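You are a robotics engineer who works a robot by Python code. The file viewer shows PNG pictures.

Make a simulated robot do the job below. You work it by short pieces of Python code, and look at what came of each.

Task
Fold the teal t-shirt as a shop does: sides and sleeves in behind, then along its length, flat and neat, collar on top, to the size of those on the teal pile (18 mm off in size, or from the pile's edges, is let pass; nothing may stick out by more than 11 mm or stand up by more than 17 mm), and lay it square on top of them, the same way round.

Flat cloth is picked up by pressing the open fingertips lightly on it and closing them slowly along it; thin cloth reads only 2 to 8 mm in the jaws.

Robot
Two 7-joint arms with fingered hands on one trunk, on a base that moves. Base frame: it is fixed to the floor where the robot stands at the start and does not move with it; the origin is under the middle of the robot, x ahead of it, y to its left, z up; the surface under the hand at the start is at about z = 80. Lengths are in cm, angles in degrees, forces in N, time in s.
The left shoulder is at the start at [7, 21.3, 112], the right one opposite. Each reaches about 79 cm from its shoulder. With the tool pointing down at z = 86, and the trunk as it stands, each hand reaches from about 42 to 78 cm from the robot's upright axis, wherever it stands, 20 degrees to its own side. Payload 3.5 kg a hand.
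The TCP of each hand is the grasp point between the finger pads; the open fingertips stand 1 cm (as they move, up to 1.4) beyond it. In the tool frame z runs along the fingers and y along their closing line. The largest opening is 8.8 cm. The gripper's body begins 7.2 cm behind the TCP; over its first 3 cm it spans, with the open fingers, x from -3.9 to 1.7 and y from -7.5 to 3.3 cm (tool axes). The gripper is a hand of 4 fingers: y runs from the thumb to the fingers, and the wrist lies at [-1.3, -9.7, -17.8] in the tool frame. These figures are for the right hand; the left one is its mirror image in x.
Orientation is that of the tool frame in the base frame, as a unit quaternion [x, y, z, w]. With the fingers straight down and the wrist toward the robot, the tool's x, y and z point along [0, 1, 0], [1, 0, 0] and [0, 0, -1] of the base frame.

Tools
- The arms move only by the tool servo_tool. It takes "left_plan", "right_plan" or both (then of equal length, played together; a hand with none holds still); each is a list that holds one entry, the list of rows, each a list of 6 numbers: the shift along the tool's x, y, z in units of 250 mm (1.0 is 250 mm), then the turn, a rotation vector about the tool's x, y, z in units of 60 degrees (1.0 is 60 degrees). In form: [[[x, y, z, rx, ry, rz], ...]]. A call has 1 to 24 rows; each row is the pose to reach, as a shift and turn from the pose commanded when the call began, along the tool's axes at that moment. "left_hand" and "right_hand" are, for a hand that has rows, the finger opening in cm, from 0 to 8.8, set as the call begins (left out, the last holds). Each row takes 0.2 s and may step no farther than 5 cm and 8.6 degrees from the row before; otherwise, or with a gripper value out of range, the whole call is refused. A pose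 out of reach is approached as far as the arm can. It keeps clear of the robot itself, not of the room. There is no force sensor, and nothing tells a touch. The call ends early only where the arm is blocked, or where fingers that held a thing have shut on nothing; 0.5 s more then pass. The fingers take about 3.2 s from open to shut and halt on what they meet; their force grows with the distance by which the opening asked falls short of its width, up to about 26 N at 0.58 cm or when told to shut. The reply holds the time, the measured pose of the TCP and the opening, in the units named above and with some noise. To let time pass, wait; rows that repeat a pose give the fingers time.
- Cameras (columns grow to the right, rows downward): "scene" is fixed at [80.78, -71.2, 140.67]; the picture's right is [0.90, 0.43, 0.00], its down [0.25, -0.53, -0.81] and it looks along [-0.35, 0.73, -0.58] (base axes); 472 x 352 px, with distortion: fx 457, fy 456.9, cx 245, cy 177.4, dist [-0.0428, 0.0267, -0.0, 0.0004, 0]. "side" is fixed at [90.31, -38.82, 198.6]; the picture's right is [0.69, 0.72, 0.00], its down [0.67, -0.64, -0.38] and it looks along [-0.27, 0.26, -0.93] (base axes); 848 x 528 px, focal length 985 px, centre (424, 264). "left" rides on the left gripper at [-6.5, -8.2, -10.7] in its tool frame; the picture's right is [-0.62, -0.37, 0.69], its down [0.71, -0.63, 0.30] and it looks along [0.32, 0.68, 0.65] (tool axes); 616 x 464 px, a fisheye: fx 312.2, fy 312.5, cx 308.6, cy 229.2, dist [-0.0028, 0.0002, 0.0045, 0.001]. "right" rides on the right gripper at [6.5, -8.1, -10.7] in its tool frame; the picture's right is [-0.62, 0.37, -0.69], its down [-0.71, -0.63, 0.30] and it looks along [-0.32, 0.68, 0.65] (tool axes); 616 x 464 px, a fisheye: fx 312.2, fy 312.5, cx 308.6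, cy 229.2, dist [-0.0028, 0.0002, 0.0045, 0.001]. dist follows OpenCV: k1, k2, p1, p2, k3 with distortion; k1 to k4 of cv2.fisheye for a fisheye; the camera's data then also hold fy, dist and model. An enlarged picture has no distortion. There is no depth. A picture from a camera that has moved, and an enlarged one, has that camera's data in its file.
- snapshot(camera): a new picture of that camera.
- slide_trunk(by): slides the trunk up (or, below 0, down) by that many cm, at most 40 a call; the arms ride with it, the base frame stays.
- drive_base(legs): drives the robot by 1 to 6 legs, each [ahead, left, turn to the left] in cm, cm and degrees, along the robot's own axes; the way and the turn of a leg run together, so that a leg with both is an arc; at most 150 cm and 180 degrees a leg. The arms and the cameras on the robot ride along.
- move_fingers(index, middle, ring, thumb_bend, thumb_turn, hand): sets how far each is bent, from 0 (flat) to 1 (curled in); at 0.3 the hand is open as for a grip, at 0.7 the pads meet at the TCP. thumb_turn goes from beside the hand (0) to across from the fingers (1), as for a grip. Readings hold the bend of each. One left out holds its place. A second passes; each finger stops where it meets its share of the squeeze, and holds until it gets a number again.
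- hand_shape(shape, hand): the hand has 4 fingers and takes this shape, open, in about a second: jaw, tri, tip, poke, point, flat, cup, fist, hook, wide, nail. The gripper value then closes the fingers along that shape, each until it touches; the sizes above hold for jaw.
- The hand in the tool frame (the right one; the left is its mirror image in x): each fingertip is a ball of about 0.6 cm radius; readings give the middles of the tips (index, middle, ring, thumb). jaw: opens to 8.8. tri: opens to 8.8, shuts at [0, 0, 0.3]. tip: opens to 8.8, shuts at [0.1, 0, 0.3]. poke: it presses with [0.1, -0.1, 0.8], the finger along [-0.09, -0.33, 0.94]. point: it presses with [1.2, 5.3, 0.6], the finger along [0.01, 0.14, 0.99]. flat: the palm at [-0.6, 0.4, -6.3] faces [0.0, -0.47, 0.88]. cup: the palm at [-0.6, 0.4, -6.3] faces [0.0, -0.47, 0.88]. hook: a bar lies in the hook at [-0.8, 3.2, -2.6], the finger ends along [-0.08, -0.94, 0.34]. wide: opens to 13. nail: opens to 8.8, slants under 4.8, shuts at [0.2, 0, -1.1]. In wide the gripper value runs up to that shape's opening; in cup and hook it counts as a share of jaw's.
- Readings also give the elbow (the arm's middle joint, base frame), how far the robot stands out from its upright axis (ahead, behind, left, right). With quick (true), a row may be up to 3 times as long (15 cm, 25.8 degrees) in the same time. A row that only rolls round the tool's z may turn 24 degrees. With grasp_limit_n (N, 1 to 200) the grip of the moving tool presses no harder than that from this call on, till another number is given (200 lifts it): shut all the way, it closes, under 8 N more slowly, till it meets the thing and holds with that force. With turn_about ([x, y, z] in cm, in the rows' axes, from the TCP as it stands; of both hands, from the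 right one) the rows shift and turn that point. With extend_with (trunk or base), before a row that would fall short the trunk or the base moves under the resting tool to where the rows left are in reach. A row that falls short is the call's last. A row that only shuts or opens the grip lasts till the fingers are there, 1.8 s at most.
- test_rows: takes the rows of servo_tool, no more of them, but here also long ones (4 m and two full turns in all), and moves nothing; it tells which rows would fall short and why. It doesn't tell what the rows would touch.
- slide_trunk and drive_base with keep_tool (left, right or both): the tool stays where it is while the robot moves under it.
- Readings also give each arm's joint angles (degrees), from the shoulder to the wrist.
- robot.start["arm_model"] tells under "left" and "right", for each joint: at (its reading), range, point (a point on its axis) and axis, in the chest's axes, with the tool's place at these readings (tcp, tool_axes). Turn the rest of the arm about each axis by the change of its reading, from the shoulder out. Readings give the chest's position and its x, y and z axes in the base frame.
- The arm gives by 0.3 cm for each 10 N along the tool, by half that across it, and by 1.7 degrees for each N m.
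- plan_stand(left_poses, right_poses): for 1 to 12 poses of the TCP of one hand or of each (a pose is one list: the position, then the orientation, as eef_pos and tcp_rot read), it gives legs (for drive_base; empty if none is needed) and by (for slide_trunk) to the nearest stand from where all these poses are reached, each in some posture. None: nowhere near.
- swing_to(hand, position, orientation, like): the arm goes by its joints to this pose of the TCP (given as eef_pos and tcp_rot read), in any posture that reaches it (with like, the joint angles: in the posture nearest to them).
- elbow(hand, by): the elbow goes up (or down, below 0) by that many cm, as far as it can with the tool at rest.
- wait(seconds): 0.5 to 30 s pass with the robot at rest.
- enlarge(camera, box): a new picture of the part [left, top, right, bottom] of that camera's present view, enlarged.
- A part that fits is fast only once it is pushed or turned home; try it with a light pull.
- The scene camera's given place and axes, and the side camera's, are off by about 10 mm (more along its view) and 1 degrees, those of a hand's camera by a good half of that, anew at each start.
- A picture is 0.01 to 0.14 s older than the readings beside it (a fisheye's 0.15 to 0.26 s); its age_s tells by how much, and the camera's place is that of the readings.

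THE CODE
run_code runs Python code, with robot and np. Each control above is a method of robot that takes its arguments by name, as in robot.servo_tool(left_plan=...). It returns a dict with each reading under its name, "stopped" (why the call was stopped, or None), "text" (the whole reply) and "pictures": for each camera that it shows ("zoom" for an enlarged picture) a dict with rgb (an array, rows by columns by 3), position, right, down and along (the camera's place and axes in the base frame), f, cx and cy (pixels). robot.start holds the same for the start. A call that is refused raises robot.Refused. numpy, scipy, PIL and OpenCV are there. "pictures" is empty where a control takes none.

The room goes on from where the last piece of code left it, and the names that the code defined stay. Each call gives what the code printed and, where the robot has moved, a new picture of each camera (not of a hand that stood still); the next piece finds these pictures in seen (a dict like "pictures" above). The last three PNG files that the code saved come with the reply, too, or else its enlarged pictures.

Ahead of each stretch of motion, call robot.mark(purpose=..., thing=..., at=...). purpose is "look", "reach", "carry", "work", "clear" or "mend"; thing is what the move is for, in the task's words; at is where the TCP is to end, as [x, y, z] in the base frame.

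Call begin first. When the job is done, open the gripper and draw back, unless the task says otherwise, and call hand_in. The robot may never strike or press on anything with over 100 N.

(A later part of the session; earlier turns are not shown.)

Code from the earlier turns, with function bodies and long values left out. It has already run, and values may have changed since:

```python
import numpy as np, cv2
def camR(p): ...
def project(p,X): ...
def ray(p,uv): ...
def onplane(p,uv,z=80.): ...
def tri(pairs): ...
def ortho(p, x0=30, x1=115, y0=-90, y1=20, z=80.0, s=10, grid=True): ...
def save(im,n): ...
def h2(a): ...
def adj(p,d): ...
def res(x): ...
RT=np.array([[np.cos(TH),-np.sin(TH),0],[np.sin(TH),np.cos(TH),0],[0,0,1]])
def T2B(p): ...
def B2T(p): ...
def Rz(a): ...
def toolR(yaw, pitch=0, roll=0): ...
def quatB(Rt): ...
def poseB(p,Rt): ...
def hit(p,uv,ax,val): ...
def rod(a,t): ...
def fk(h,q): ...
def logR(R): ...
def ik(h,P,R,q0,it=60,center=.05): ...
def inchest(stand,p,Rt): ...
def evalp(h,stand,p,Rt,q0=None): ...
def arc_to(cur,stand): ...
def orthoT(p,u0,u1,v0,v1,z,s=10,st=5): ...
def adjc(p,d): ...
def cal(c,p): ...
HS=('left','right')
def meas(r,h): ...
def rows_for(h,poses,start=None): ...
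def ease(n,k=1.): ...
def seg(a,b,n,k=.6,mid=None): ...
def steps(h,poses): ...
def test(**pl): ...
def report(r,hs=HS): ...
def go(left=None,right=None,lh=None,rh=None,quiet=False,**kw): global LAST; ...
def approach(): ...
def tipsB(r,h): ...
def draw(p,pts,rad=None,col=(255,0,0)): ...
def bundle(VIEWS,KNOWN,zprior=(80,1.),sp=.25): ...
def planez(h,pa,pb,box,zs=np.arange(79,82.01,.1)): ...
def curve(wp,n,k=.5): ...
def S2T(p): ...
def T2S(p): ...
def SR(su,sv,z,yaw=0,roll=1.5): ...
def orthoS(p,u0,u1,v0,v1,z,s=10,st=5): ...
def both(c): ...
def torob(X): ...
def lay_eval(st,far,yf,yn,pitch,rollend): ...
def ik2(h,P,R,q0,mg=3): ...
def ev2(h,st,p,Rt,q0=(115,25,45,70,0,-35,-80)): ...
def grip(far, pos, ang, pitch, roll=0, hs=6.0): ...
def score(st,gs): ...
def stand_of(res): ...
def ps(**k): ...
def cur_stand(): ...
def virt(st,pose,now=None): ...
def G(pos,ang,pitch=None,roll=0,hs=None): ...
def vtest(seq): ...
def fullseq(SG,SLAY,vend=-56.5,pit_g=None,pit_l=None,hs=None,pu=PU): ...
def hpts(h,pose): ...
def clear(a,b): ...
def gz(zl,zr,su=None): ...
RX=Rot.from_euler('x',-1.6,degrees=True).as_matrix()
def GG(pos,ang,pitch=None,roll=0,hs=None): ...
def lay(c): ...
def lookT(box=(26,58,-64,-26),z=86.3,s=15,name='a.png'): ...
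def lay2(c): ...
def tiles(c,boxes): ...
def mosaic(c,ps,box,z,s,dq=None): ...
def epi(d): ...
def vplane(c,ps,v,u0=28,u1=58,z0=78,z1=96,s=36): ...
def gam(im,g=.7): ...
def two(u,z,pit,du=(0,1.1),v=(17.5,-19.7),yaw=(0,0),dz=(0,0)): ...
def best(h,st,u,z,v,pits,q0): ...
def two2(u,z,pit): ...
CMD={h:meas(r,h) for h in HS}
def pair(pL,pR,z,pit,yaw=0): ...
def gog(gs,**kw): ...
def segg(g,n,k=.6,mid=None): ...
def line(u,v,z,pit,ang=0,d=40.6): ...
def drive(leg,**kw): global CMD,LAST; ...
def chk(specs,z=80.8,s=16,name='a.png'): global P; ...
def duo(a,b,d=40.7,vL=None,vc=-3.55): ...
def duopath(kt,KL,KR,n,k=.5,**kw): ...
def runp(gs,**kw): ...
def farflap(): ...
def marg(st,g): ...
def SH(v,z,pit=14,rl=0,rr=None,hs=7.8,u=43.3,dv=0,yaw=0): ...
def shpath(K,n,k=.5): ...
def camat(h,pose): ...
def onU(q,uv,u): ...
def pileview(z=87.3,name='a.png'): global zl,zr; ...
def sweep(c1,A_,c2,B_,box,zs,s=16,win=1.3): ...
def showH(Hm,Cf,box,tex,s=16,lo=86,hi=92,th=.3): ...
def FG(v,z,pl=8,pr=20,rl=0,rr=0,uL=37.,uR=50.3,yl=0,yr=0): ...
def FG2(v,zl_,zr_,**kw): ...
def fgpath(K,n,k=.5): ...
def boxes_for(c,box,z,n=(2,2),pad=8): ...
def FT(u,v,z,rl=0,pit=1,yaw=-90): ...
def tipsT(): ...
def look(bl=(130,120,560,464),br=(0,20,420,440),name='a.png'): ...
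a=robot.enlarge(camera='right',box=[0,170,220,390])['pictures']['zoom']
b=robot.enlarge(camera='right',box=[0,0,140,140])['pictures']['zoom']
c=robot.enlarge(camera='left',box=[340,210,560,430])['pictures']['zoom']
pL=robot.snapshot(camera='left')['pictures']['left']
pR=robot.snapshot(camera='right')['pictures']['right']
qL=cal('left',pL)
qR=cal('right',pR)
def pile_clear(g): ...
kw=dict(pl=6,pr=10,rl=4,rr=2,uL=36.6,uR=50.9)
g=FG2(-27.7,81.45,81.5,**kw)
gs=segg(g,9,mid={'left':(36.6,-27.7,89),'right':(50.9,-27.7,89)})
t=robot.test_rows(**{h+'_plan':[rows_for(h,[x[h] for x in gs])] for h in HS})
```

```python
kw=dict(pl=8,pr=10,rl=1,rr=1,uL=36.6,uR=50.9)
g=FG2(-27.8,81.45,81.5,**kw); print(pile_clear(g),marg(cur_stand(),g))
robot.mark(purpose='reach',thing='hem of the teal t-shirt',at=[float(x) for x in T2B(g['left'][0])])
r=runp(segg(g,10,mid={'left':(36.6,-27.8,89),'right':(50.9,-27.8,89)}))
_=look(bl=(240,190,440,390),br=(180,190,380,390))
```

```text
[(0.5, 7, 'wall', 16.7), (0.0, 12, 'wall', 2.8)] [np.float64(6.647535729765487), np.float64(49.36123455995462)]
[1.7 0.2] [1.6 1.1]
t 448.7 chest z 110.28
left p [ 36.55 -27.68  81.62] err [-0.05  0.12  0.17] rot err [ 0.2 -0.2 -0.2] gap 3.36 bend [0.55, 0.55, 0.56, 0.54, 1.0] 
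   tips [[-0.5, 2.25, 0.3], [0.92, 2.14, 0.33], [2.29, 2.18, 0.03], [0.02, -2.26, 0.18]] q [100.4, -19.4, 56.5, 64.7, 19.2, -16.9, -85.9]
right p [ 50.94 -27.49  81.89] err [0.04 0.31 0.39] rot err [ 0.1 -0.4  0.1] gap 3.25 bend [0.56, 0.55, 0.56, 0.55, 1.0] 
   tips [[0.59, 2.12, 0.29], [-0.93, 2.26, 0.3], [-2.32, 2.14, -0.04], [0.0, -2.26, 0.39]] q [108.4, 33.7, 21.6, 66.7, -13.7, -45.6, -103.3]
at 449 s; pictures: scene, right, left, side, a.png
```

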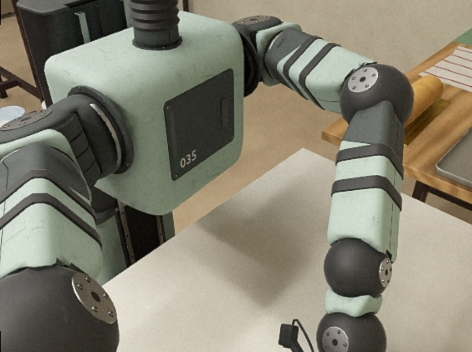

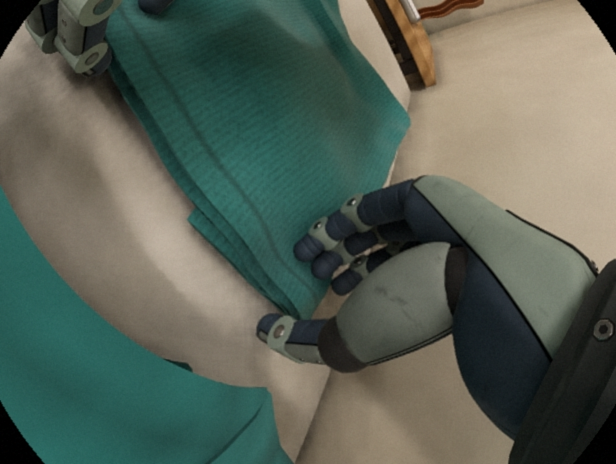

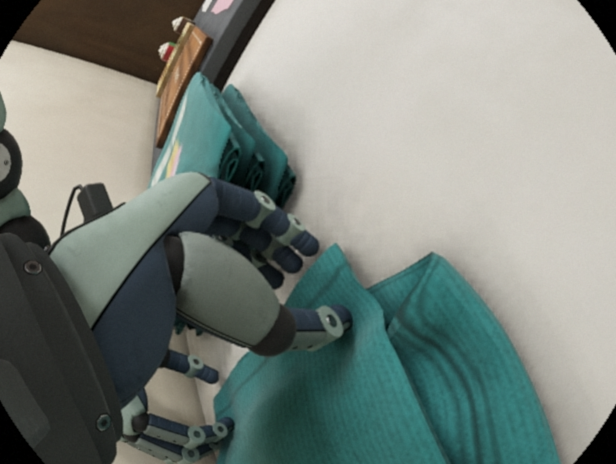

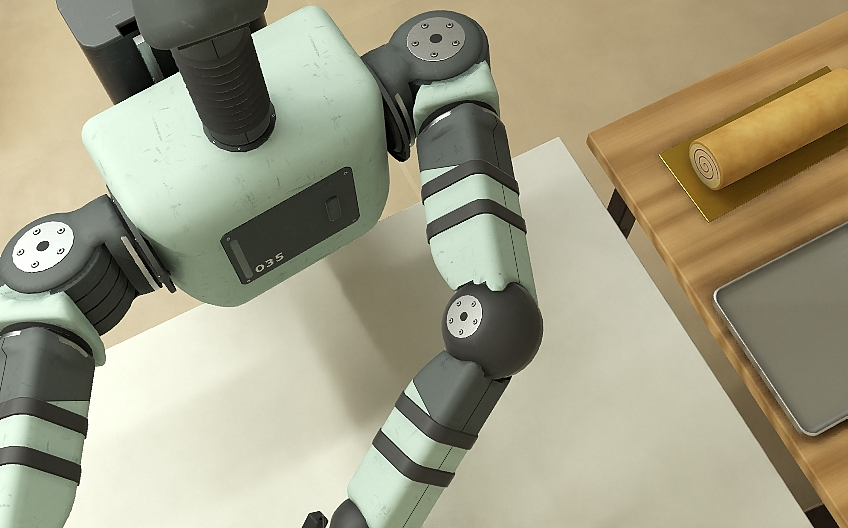

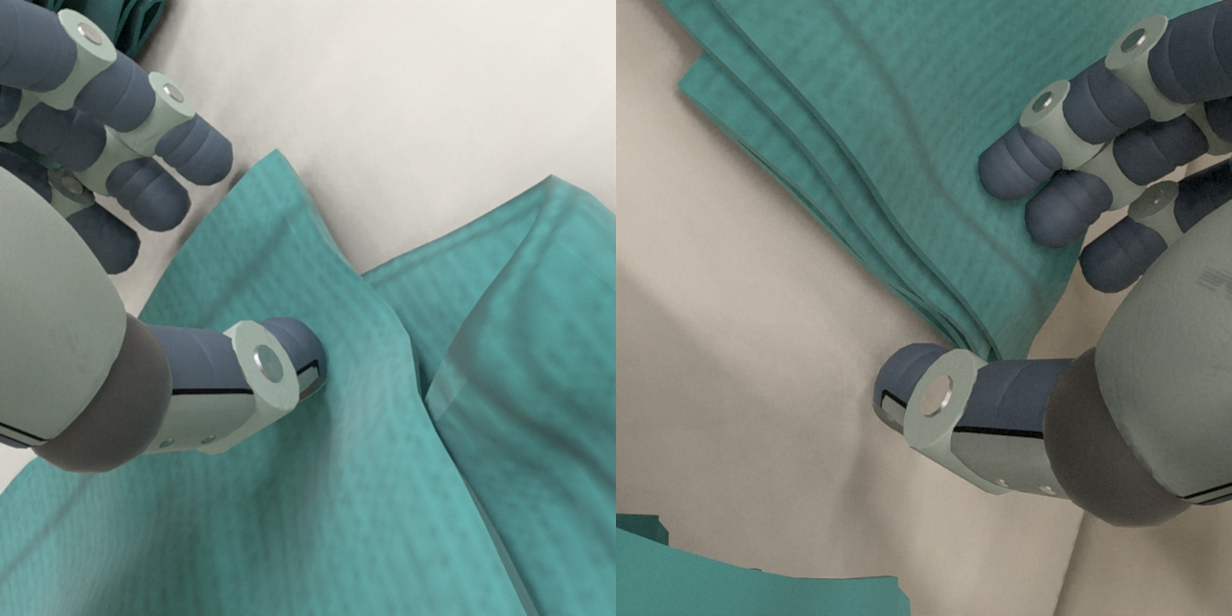

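```python
r=gog(segg(FG2(-27.5,81.5,81.65,**kw),4),lh=1.7,rh=1.7)
r=gog(segg(FG2(-27.2,81.5,81.65,**kw),5),lh=0,rh=0)
robot.mark(purpose='mend',thing='hem of the teal t-shirt (open the length fold)',at=[float(x) for x in T2B([36.6,-25,87])])
r=gog(segg(FG2(-24.5,87.5,87.5,**kw),7,mid={'left':(36.6,-27,85.5),'right':(50.9,-27,85.5)}))
_=look(bl=(220,150,520,450),br=(60,100,400,440))
```

```text
t 450.8 chest z 110.24
left p [ 36.59 -27.42  81.56] err [-0.01  0.08  0.06] rot err [ 0.1 -0.1 -0.2] gap 1.18 bend [0.69, 0.67, 0.7, 0.64, 1.0] 
   tips [[-0.51, 0.76, 0.24], [0.86, 1.03, 0.29], [2.27, 0.48, 0.01], [0.05, -0.94, 0.09]] q [100.6, -18.8, 56.5, 65.7, 19.0, -16.6, -86.0]
right p [ 50.98 -27.33  81.81] err [0.08 0.17 0.16] rot err [-0.  -0.3 -0.1] gap 1.22 bend [0.69, 0.67, 0.7, 0.65, 1.0] 
   tips [[0.5, 0.87, 0.25], [-0.87, 0.93, 0.27], [-2.34, 0.71, -0.01], [0.01, -0.82, 0.11]] q [108.7, 33.5, 21.6, 67.1, -13.5, -45.2, -103.1]
t 452.5 chest z 110.24
left p [ 36.68 -27.06  81.58] err [0.08 0.14 0.08] rot err [ 0.1 -0.2 -0.2] gap 0.38 bend [0.68, 0.7, 0.71, 0.68, 1.0] 
   tips [[-0.4, 0.85, 0.24], [0.87, 0.69, 0.29], [2.31, 0.22, 0.13], [-0.06, -0.51, 0.07]] q [100.8, -18.1, 56.4, 66.5, 18.8, -16.3, -86.1]
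right p [ 51.02 -27.09  81.84] err [0.12 0.11 0.19] rot err [-0.2 -0.2 -0.2] gap 0.42 bend [0.71, 0.7, 0.71, 0.69, 1.0] 
   tips [[1.0, 0.45, 0.06], [-1.07, 0.6, 0.13], [-2.26, 0.36, 0.01], [0.18, -0.23, 0.03]] q [108.7, 33.2, 21.6, 67.2, -13.4, -44.9, -102.9]
t 454.7 chest z 110.25
left p [ 36.63 -24.3   87.43] err [ 0.03  0.2  -0.07] rot err [ 0.2 -0.1 -0.2] gap 0.32 bend [0.68, 0.7, 0.71, 0.68, 1.0] 
   tips [[-0.4, 0.85, 0.24], [0.96, 0.59, 0.32], [2.27, 0.17, 0.15], [-0.21, -0.37, 0.12]] q [110.0, -11.2, 59.8, 76.3, 20.2, -18.2, -83.0]
right p [ 50.92 -24.31  87.56] err [0.02 0.19 0.06] rot err [-0.2 -0.2 -0. ] gap 0.17 bend [0.7, 0.69, 0.71, 0.72, 1.0] 
   tips [[0.47, 0.69, 0.34], [-1.17, 0.68, 0.3], [-2.29, 0.18, 0.01], [-0.1, -0.03, -0.04]] q [117.9, 31.3, 21.0, 73.1, -10.7, -45.1, -98.8]
at 455 s; pictures: scene, right, left, side, a.png
```

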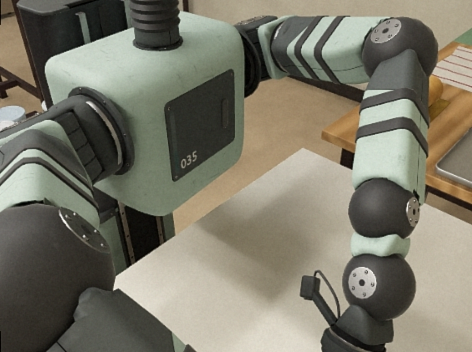

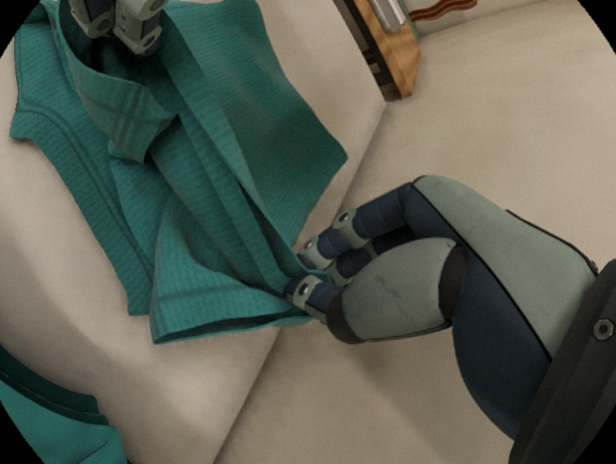

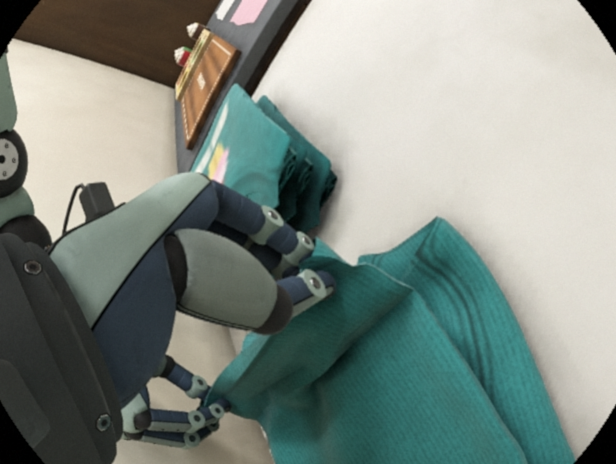

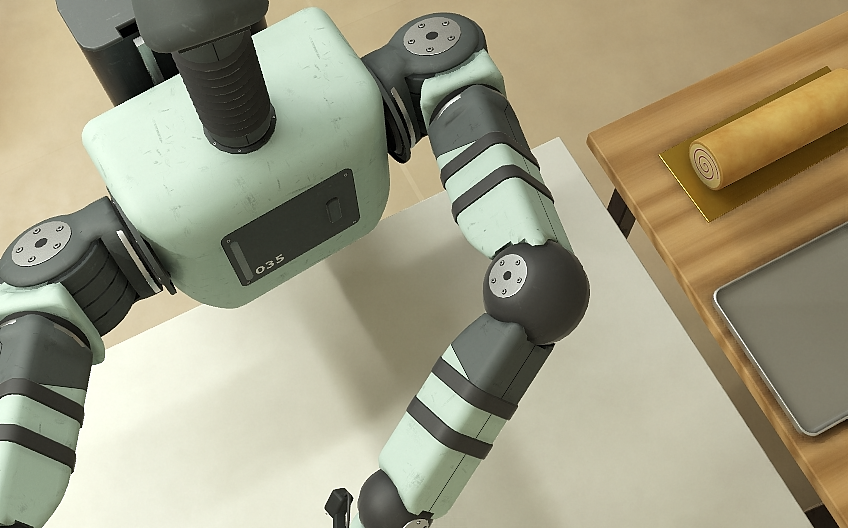

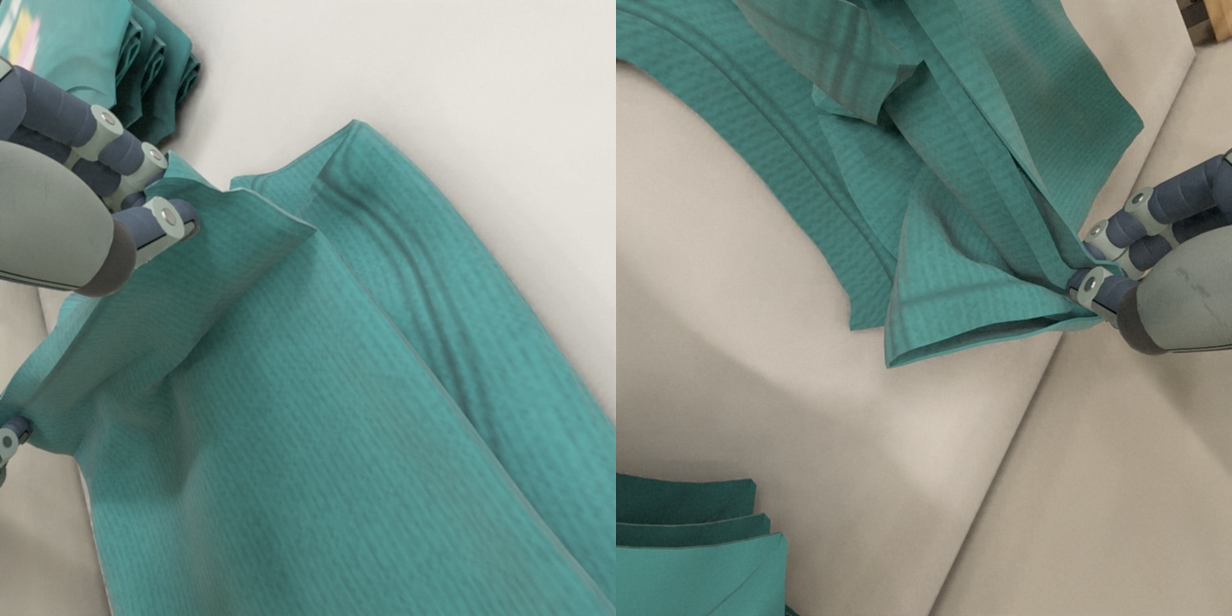

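```python
st=cur_stand()
for rr in (5,10,15,20):
    for pr in (10,16): print(rr,pr,np.round(marg(st,FG(17.5,82.8,8,pr,0,rr,36.4,50.7)),1),end=' | ')
K=[(-24.5,87.5,87.5,8,10,1,1,36.6,50.9),(-16,94,94,7,10,0,2,36.6,50.9),(-4,98,98,6,10,0,5,36.5,50.8),(7,94,94,6,12,0,11,36.4,50.7)]
gs=fgpath(K,20)
robot.mark(purpose='mend',thing='hem of the teal t-shirt (open the length fold)',at=[float(x) for x in T2B([36.4,17.5,82.8])])
r=runp(gs)
_=look(bl=(220,60,520,420),br=(0,0,400,440))
```

```text
5 10 [44.3 -2.3] | 5 16 [44.3 -1.4] | 10 10 [44.3 -1.7] | 10 16 [44.3 -0.7] | 15 10 [44.3 -1.2] | 15 16 [44.3 -0.2] | 20 10 [44.3 -0.9] | 20 16 [44.3  6.5] | [2.3 0.2] [2.3 1. ]
t 459.9 chest z 110.21
left p [36.42  7.2  93.97] err [ 0.02  0.2  -0.03] rot err [ 0.2 -0.3  0.1] gap 0.32 bend [0.68, 0.7, 0.71, 0.68, 1.0] 
   tips [[-0.4, 0.85, 0.24], [0.96, 0.59, 0.32], [2.27, 0.17, 0.15], [-0.21, -0.37, 0.12]] q [127.1, 38.8, 47.9, 103.7, 24.3, -35.3, -106.5]
right p [50.77  7.16 93.96] err [ 0.07  0.16 -0.04] rot err [-0.4  0.2  0.1] gap 0.11 bend [0.7, 0.69, 0.71, 0.72, 1.0] 
   tips [[0.53, 0.7, 0.23], [-1.17, 0.68, 0.3], [-2.3, 0.05, 0.02], [-0.1, -0.03, -0.04]] q [111.0, 1.4, 42.8, 59.2, -5.6, -32.3, -76.5]
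at 460 s; pictures: scene, right, left, side, a.png
```

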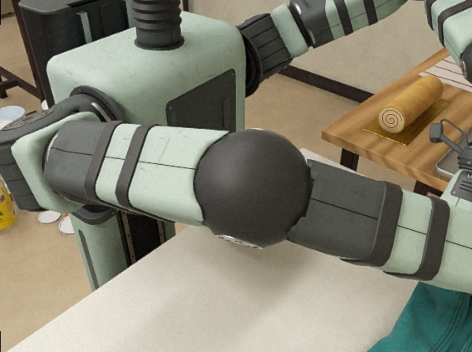

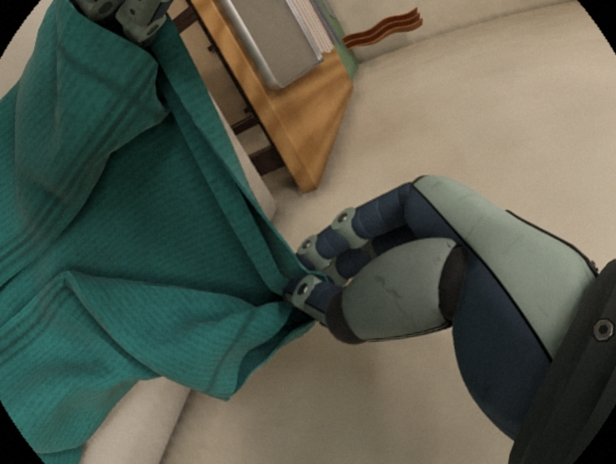

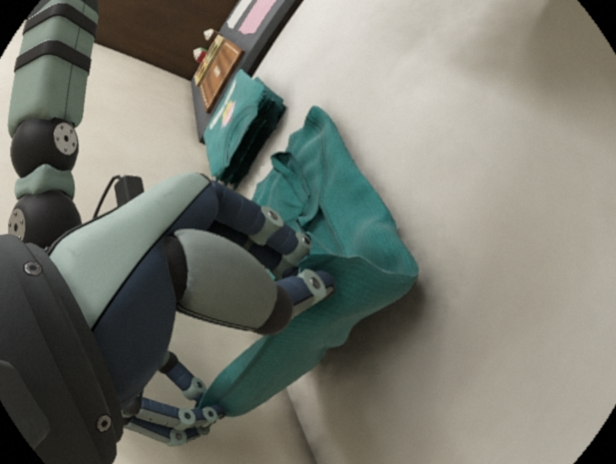

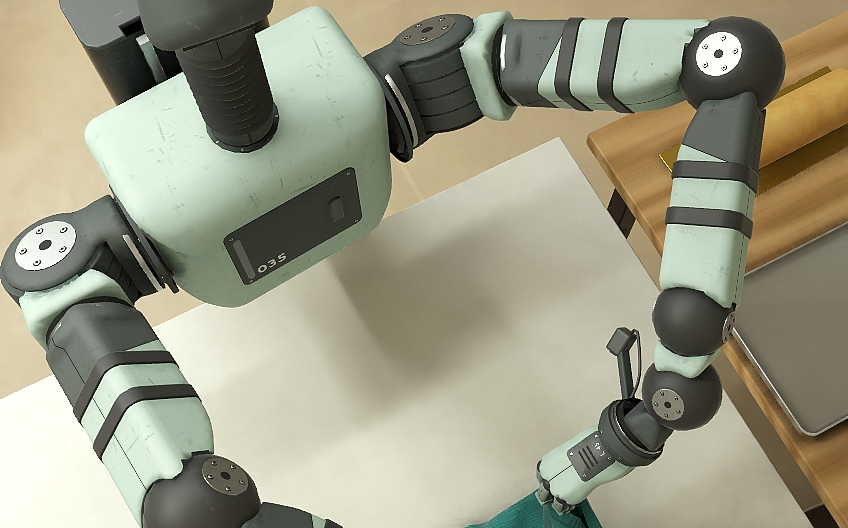

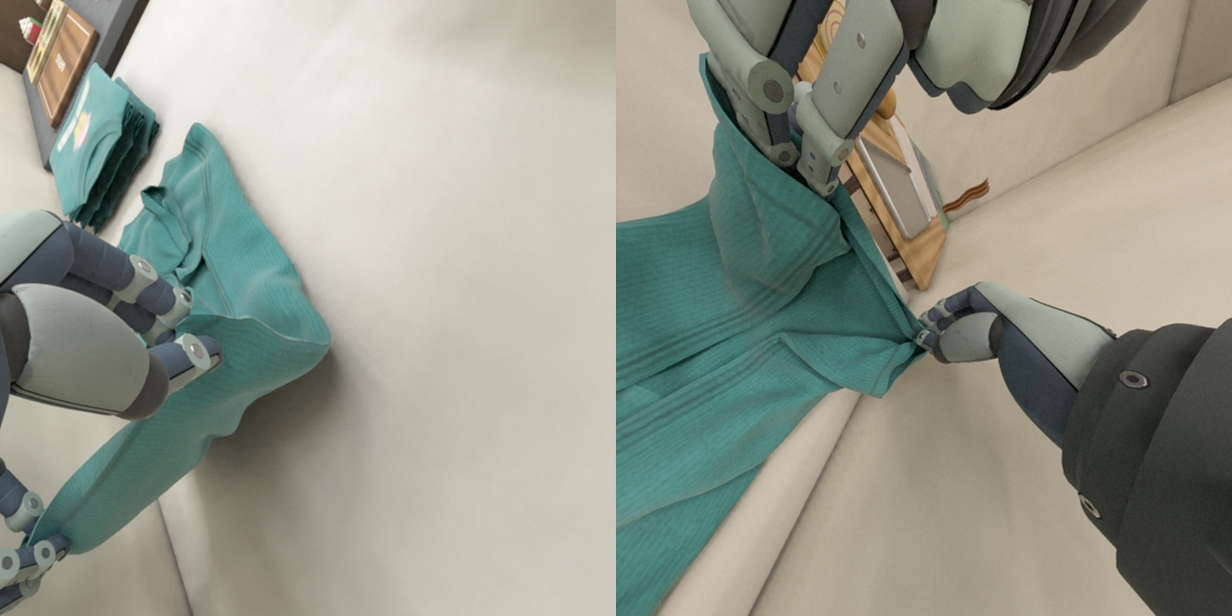

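```python
pR=robot.snapshot(camera='right')['pictures']['right']; qR=cal('right',pR); o=B2T(qR['position']); print(o.round(1))
for uv in [(228,398),(67,270),(168,112)]:
    d=RT.T@ray(qR,uv)[0]; print(uv,[( (o+d*t).round(1).tolist(), round(float(np.linalg.norm(o+d*t-CMD['right'][0])),1)) for t in (10,12,14,16,18)])
a=robot.enlarge(camera='right',box=[40,230,340,464])['pictures']['zoom']; save(gam(a['rgb'],.6),'a.png')
b=robot.enlarge(camera='left',box=[240,95,430,285])['pictures']['zoom']; save(gam(b['rgb'],.7),'b.png')
```

```text
[ 42.4  -2.4 101.1]
(228, 398) [([48.9, 0.7, 94.2], 6.6), ([50.2, 1.3, 92.8], 5.9), ([51.5, 1.9, 91.4], 5.8), ([52.8, 2.5, 90.0], 6.4), ([54.1, 3.1, 88.6], 7.5)]
(67, 270) [([43.3, 1.2, 91.8], 9.7), ([43.5, 1.9, 90.0], 9.7), ([43.7, 2.6, 88.1], 10.2), ([43.9, 3.3, 86.2], 11.0), ([44.0, 4.0, 84.4], 12.1)]
(168, 112) [([41.5, 5.4, 94.9], 9.3), ([41.4, 7.0, 93.7], 9.3), ([41.2, 8.6, 92.5], 9.8), ([41.0, 10.1, 91.2], 10.5), ([40.8, 11.7, 90.0], 11.6)]
at 460 s; pictures: a.png, b.png
```

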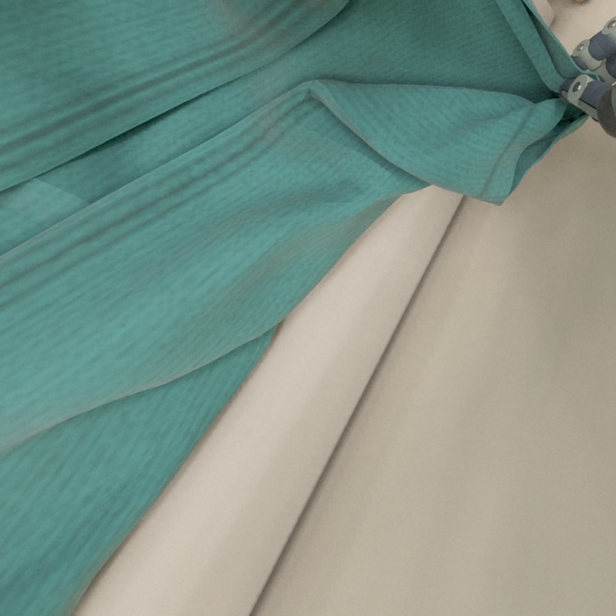

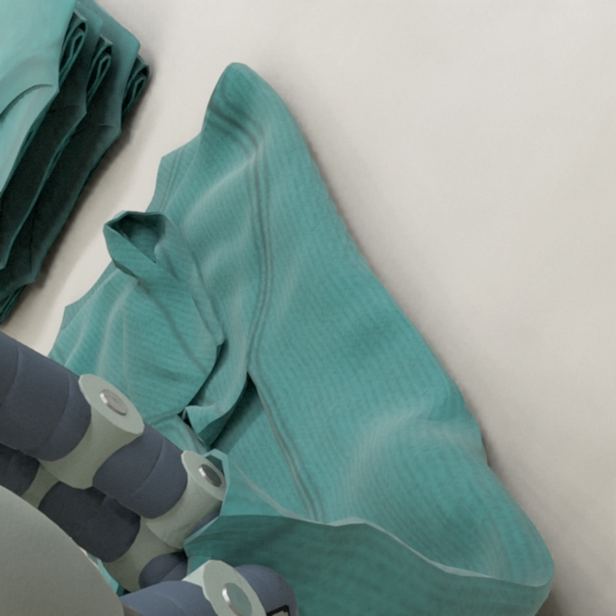

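```python
for yr in (0,-15,-25,-35):
    for pr,rr in ((10,10),(10,18),(4,18),(16,15)):
        g=FG(17.3,82.8,8,pr,0,rr,36.2,50.7,0,yr); print(yr,pr,rr,np.round(marg(st,g),1),round(clear(g['left'],g['right']),1),pile_clear(g)[1][3],end=' | ')
    print()
```

```text
0 10 10 [44.1 -1.6] 4.9 3.0 | 0 10 18 [44.1 -0.9] 5.1 3.0 | 0 4 18 [44.1 -2. ] 6.1 1.6 | 0 16 15 [44.1  3.4] 4.1 3.7 | 
-15 10 10 [44.1 -0.2] 2.5 2.8 | -15 10 18 [44.1  8.9] 2.7 2.8 | -15 4 18 [44.1 -0.4] 3.8 2.3 | -15 16 15 [44.1 12. ] 1.6 2.9 | 
-25 10 10 [44.1  6.2] 1.3 2.3 | -25 10 18 [44.1 13. ] 1.3 2.3 | -25 4 18 [44.1  7.5] 2.5 1.8 | -25 16 15 [44.1 14.7] 0.2 2.5 | 
-35 10 10 [44.1  8.8] -0.5 1.9 | -35 10 18 [44.1 14.9] 0.4 1.9 | -35 4 18 [44.1 10.8] 1.2 1.5 | -35 16 15 [44.1 15.7] -0.7 2.1 |
at 460 s; pictures: none, as the robot has not moved
```

```python
g=FG(17.4,82.9,15,7,0,18,36.2,50.7,0,-22)
gs=segg(g,12,mid={'left':(36.3,14.5,90),'right':(50.7,14.5,90)})
print([round(clear(x['left'],x['right']),1) for x in gs],pile_clear(g),marg(st,g))
r=runp(gs)
_=look(bl=(220,60,520,420),br=(0,0,400,440))
```

```text
[4.4, 4.2, 4.1, 3.8, 3.6, 3.3, 3.1, 2.8, 2.6, 2.4, 2.3, 2.2] [(45.8, 8, 'wall', 18.2), (32.8, 2, 'wall', 2.2)] [np.float64(43.63853983196145), np.float64(9.091893423538142)]
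[1.7 1. ] [1.7 2.7]
t 462.8 chest z 110.17
left p [36.22 17.66 82.79] err [ 0.02  0.26 -0.11] rot err [ 0.1  0.4 -0.2] gap 0.32 bend [0.68, 0.7, 0.71, 0.68, 1.0] 
   tips [[-0.4, 0.85, 0.24], [0.96, 0.59, 0.32], [2.27, 0.17, 0.15], [-0.21, -0.37, 0.12]] q [118.4, 51.3, 35.5, 102.2, 16.6, -28.4, -131.1]
right p [50.9  17.64 82.79] err [ 0.2   0.24 -0.11] rot err [-0.3 -0.  -0. ] gap 0.13 bend [0.7, 0.69, 0.71, 0.72, 1.0] 
   tips [[0.53, 0.7, 0.23], [-0.98, 0.72, 0.3], [-2.3, 0.05, 0.02], [-0.1, -0.03, -0.04]] q [86.6, -15.2, 47.8, 33.2, -1.9, -19.1, -64.2]
at 463 s; pictures: scene, right, left, side, a.png
```

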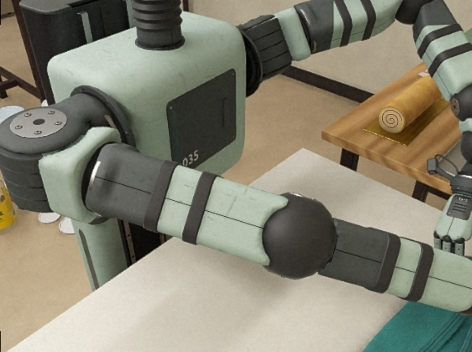

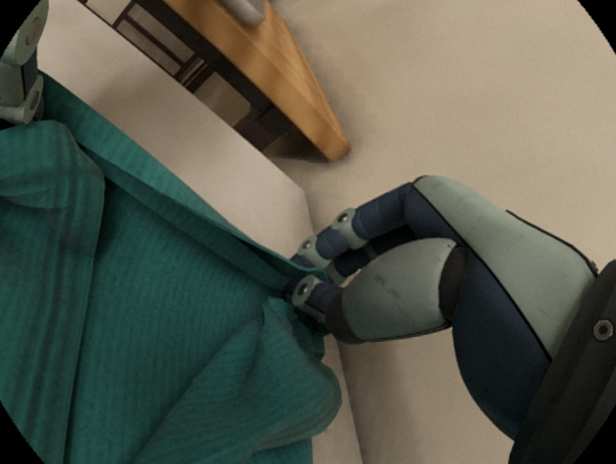

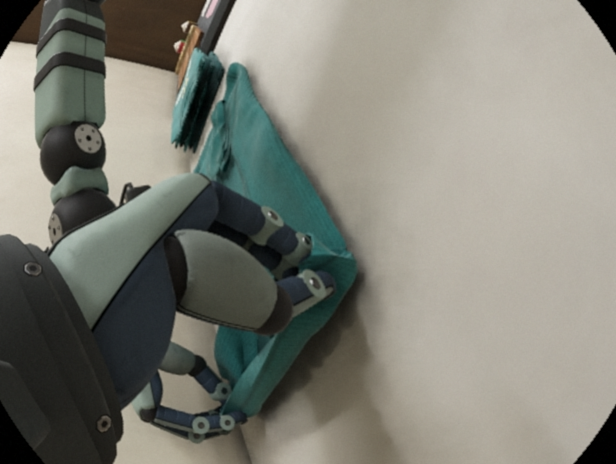

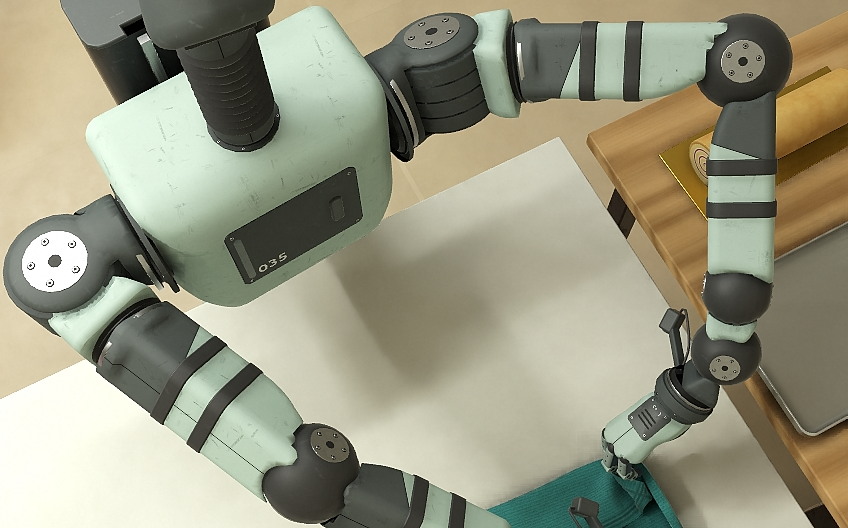

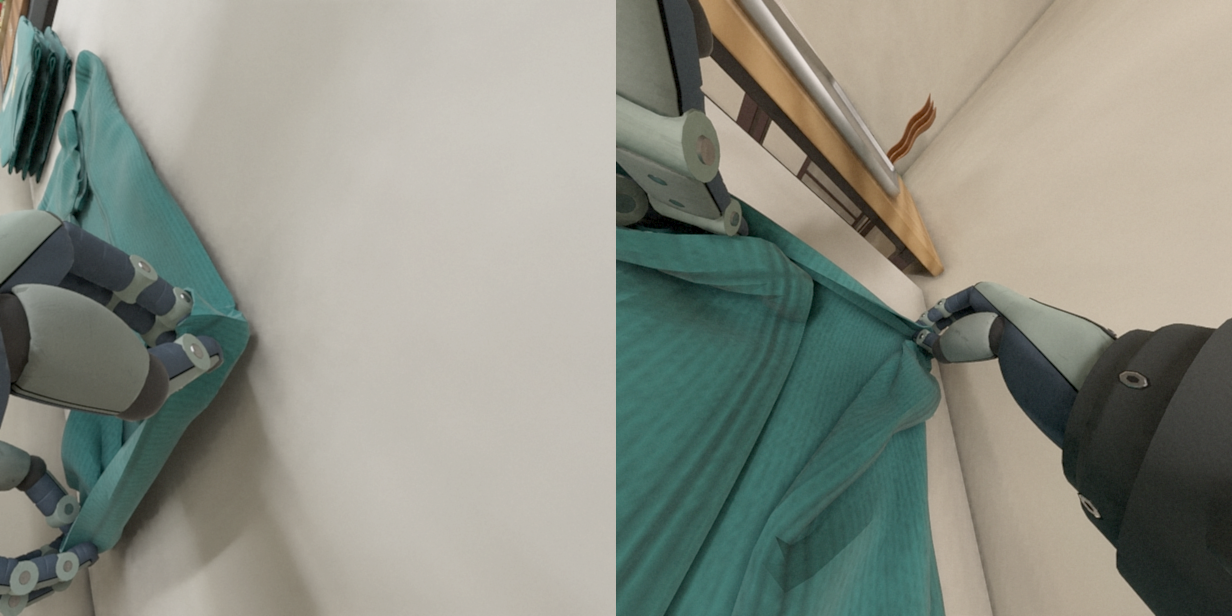

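```python
g1=FG(19.3,82.4,15,10,4,24,36.2,50.7,0,-22); print(marg(st,g1),clear(g1['left'],g1['right']))
g2=FG(19.8,84.0,15,10,4,26,36.2,50.5,0,-22); print(marg(st,g2),clear(g2['left'],g2['right']))
gs=segg(g1,4)
t=robot.test_rows(**{h+'_plan':[rows_for(h,[x[h] for x in gs+[g2]])] for h in HS}); print([l for l in t['text'].split('\n') if 'fingertips' not in l])
# where do the cameras see best
def campos(h,pose):
    sx=1 if h=='right' else -1
    return pose[0]+pose[1]@np.array([6.5*sx,-8.1,-10.7]), pose[1]@np.array([-.32*sx,.68,.65])
for h,pose in [('left',(np.array([40,-6,100.]),toolR(-90,0,0))),('right',(np.array([48,-10,100.]),toolR(0,0,0))),('right',(np.array([48,-10,100.]),toolR(45,0,0))),('left',(np.array([44,-10,100.]),toolR(0,0,0)))]:
    print(h,[x.round(2) for x in campos(h,pose)])
```

```text
[np.float64(41.60234695881993), np.float64(8.134894585266704)] 1.6869301324090897
[np.float64(41.41889016593301), np.float64(10.10431885182569)] 1.7160844983191965
['every row is in reach']
left [array([ 33.5,   2.1, 110.7]), array([ 0.32, -0.68, -0.65])]
right [array([ 39.9,  -3.5, 110.7]), array([ 0.68, -0.32, -0.65])]
right [array([ 37.68, -11.13, 110.7 ]), array([ 0.71,  0.25, -0.65])]
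left [array([ 35.9, -16.5, 110.7]), array([ 0.68,  0.32, -0.65])]
at 463 s; pictures: scene, side
```

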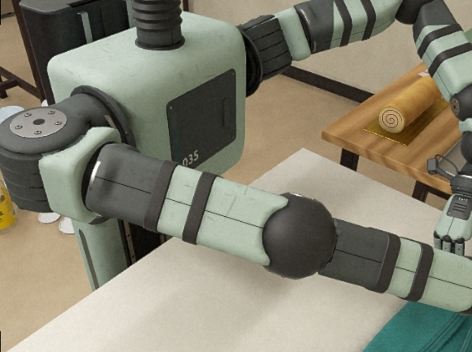

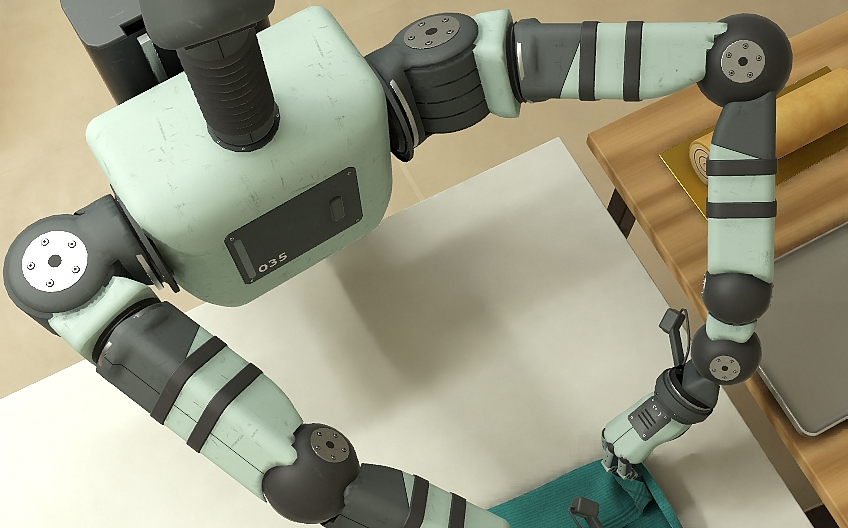

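```python
r=gog(gs,quiet=True)
robot.mark(purpose='clear',thing='hem of the teal t-shirt',at=[float(x) for x in T2B(g2['left'][0])])
r=gog(segg(g2,5),lh=3.2,rh=3.2,quiet=True)
g=FG(-19,97,10,14,0,0,37,51.5,0,-10)
robot.mark(purpose='reach',thing='near sleeve of the teal t-shirt',at=[float(x) for x in T2B(g['left'][0])])
gs=segg(g,20,mid={'left':(36,14,99),'right':(50.8,14,99)}); print([round(clear(x['left'],x['right']),1) for x in gs])
r=runp(gs)
chk([('left',(26,58,-32,4)),('right',(26,58,-32,26))],z=81.5,s=14)
```

```text
[1.7, 1.8, 1.8, 1.9, 1.9, 2.0, 2.0, 2.1, 2.1, 2.2, 2.2, 2.3, 2.3, 2.4, 2.4, 2.4, 2.5, 2.5, 2.5, 2.5]
[3.1 0.4] [3.1 2.1]
t 471.8 chest z 110.12
left p [ 36.99 -18.88  97.03] err [-0.01  0.12  0.03] rot err [-0.2 -0.1 -0.1] gap 3.21 bend [0.55, 0.55, 0.55, 0.55, 1.0] 
   tips [[-0.48, 2.24, 0.38], [0.89, 2.24, 0.29], [2.26, 2.39, -0.01], [-0.03, -2.24, 0.15]] q [122.1, 1.5, 64.2, 87.5, 22.5, -23.1, -81.6]
right p [ 51.52 -18.83  97.08] err [0.02 0.17 0.08] rot err [-0.2  0.1 -0. ] gap 3.28 bend [0.55, 0.55, 0.55, 0.54, 1.0] 
   tips [[0.53, 2.19, 0.3], [-1.02, 2.09, 0.32], [-2.36, 2.36, 0.04], [0.06, -2.29, 0.21]] q [130.9, 30.2, 28.5, 83.2, 1.8, -35.4, -89.9]
at 472 s; pictures: scene, right, left, side, a.png
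```

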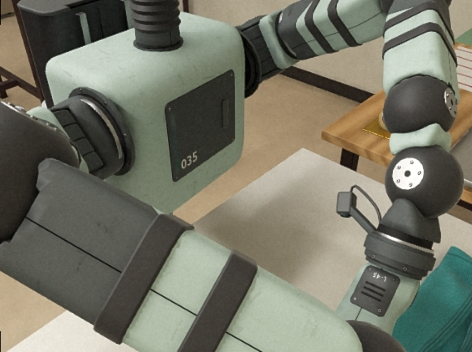

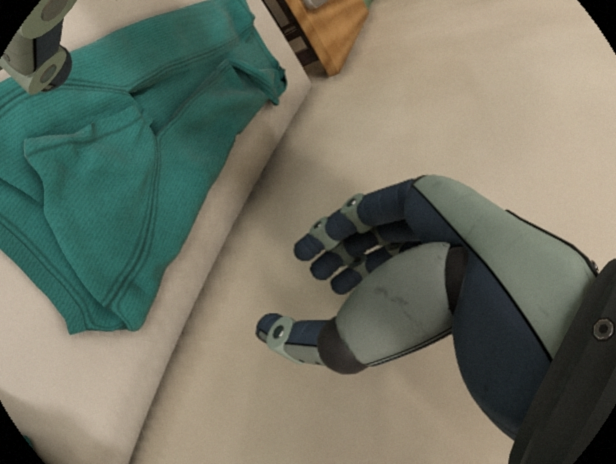

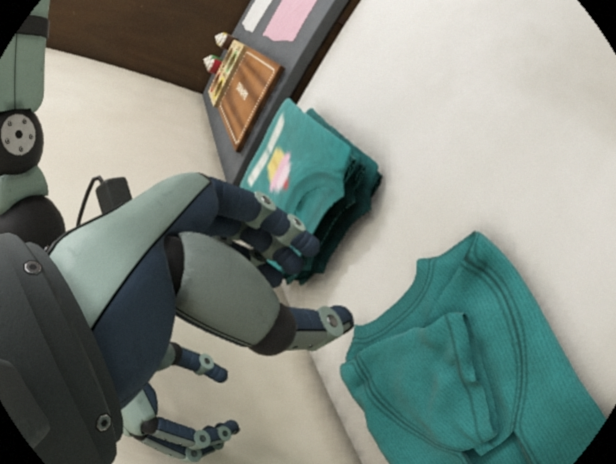

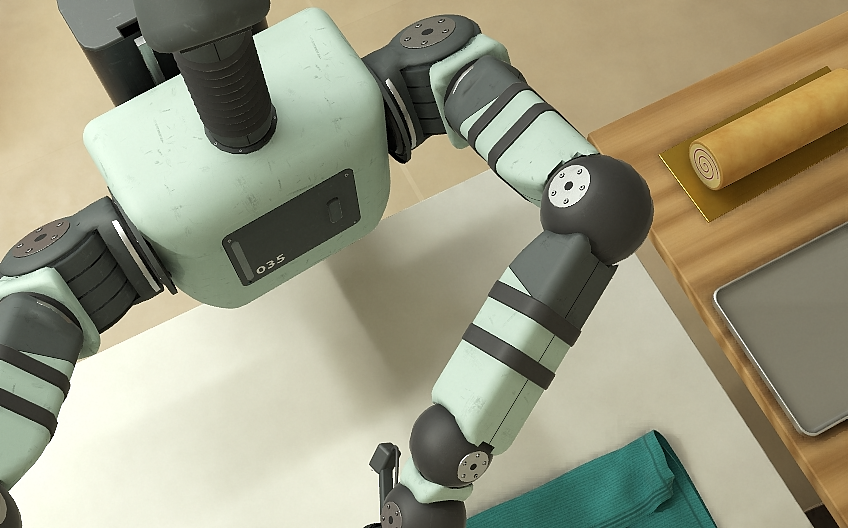

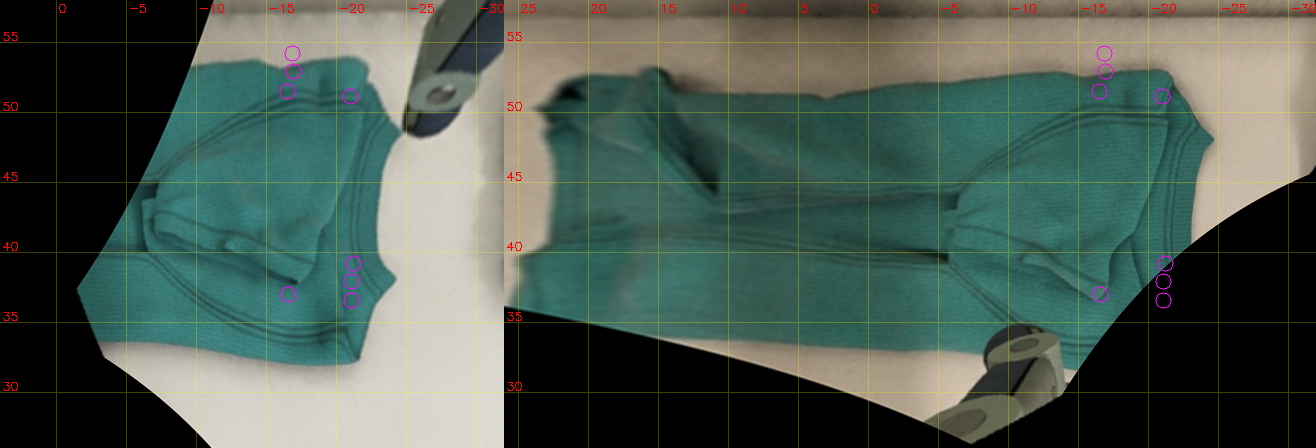

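```python
SB=(30,56,-27,-3)
TL=tiles('left',boxes_for('left',SB,81.5,(2,2))); TR=tiles('right',boxes_for('right',SB,81.5,(2,2)))
mL,_=mosaic('left',TL,SB,81.7,26); mR,_=mosaic('right',TR,SB,81.7,26)
def lab(m,box,s,st=2):
    t=gam(np.clip(m,0,255),.65).copy(); u0,u1,v0,v1=box
    for u in range(int(np.ceil(u0/st))*st,int(u1),st): cv2.putText(t,str(u),(2,int((u1-u)*s)+4),0,.4,(255,0,0),1); cv2.line(t,(22,int((u1-u)*s)),(30,int((u1-u)*s)),(255,0,0),1)
    for v in range(int(np.ceil(v0/st))*st,int(v1),st): cv2.putText(t,str(v),(int((v1-v)*s)-12,12),0,.4,(255,0,0),1); cv2.line(t,(int((v1-v)*s),14),(int((v1-v)*s),22),(255,0,0),1)
    return t
save(np.hstack([lab(mL,SB,26),lab(mR,SB,26)]),'a.png')
b=robot.enlarge(camera='right',box=[170,0,310,140])['pictures']['zoom']; save(gam(b['rgb'],.6),'b.png')
c=robot.enlarge(camera='left',box=[330,220,570,460])['pictures']['zoom']; save(gam(c['rgb'],.7),'c.png')
```

```text
at 472 s; pictures: a.png, b.png, c.png
```

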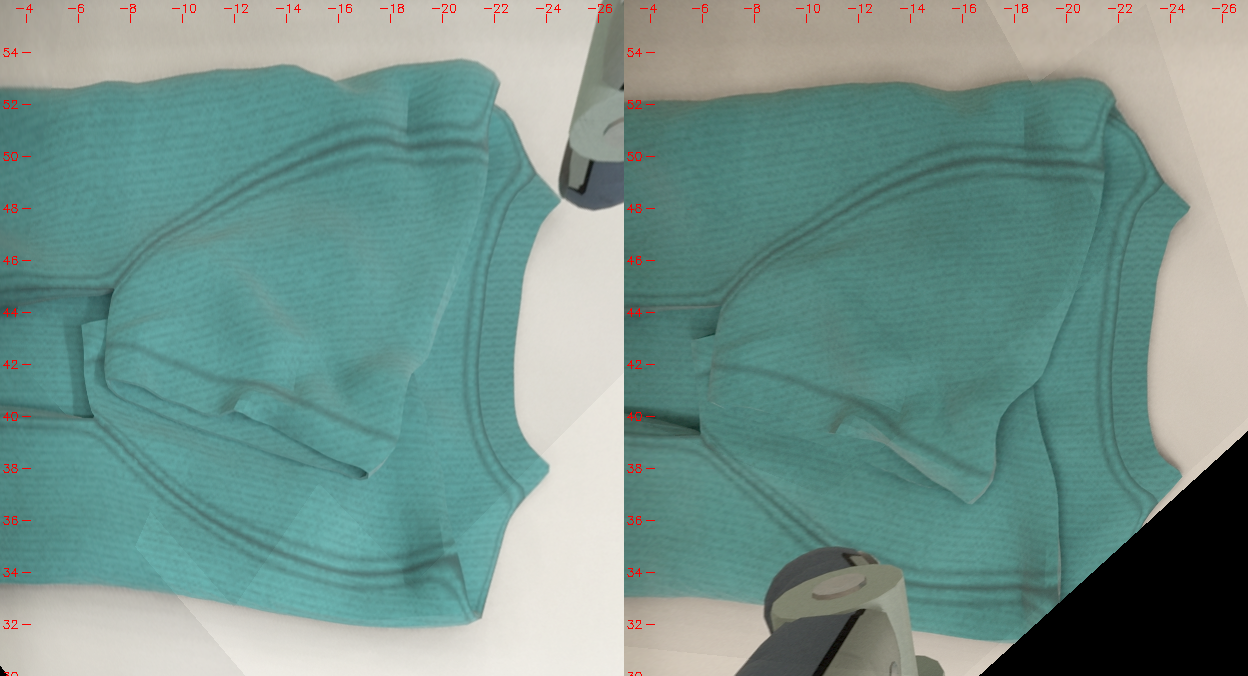

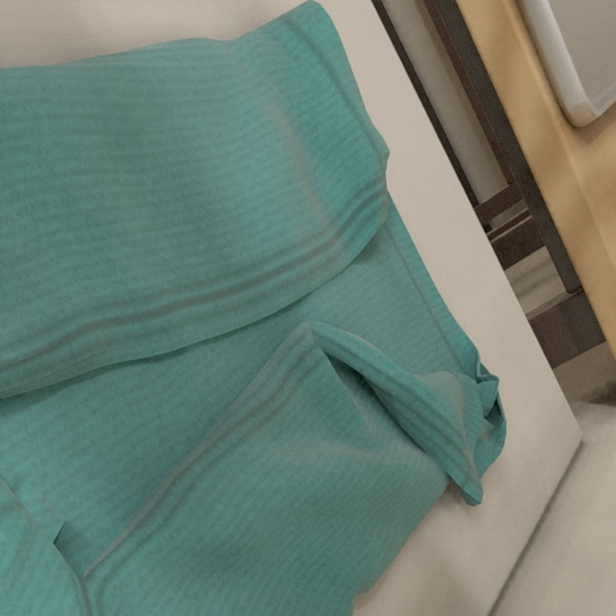

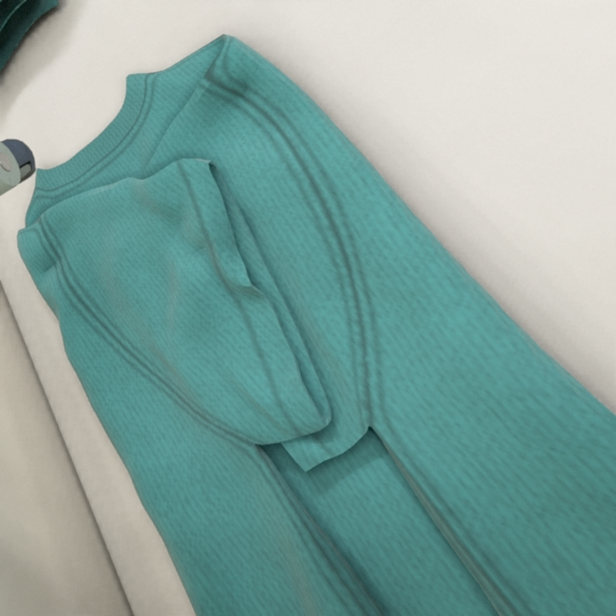

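```python
st=cur_stand()
gL=(np.array([49.5,17.,91.]),toolR(-45,15,0)); gR=(np.array([39.,-16.8,89.]),toolR(90,8,0)@RX)
g={'left':gL,'right':gR}
print(marg(st,g))
gs=segg(g,18,mid={'left':(37,4,99),'right':(51,-19,96)})
print([round(clear(x['left'],x['right']),1) for x in gs],pile_clear(g))
print(np.round(steps('left',[x['left'] for x in gs]),1),np.round(steps('right',[x['right'] for x in gs]),1))
t=robot.test_rows(**{h+'_plan':[rows_for(h,[x[h] for x in gs])] for h in HS}); print([l for l in t['text'].split('\n') if 'fingertips' not in l])
```

```text
[np.float64(40.95258528307022), np.float64(36.24498614240545)]
[3.3, 4.5, 6.2, 7.2, 7.4, 7.8, 8.6, 10.0, 11.7, 13.1, 14.9, 16.8, 18.8, 20.5, 22.2, 23.7, 25.0, 26.0] [(46.8, 8, 'wall', 3.1), (12.3, 0, 'wall', 14.3)]
[2.9 3.4] [1.4 0.9]
['every row is in reach']
at 472 s; pictures: scene, side
```

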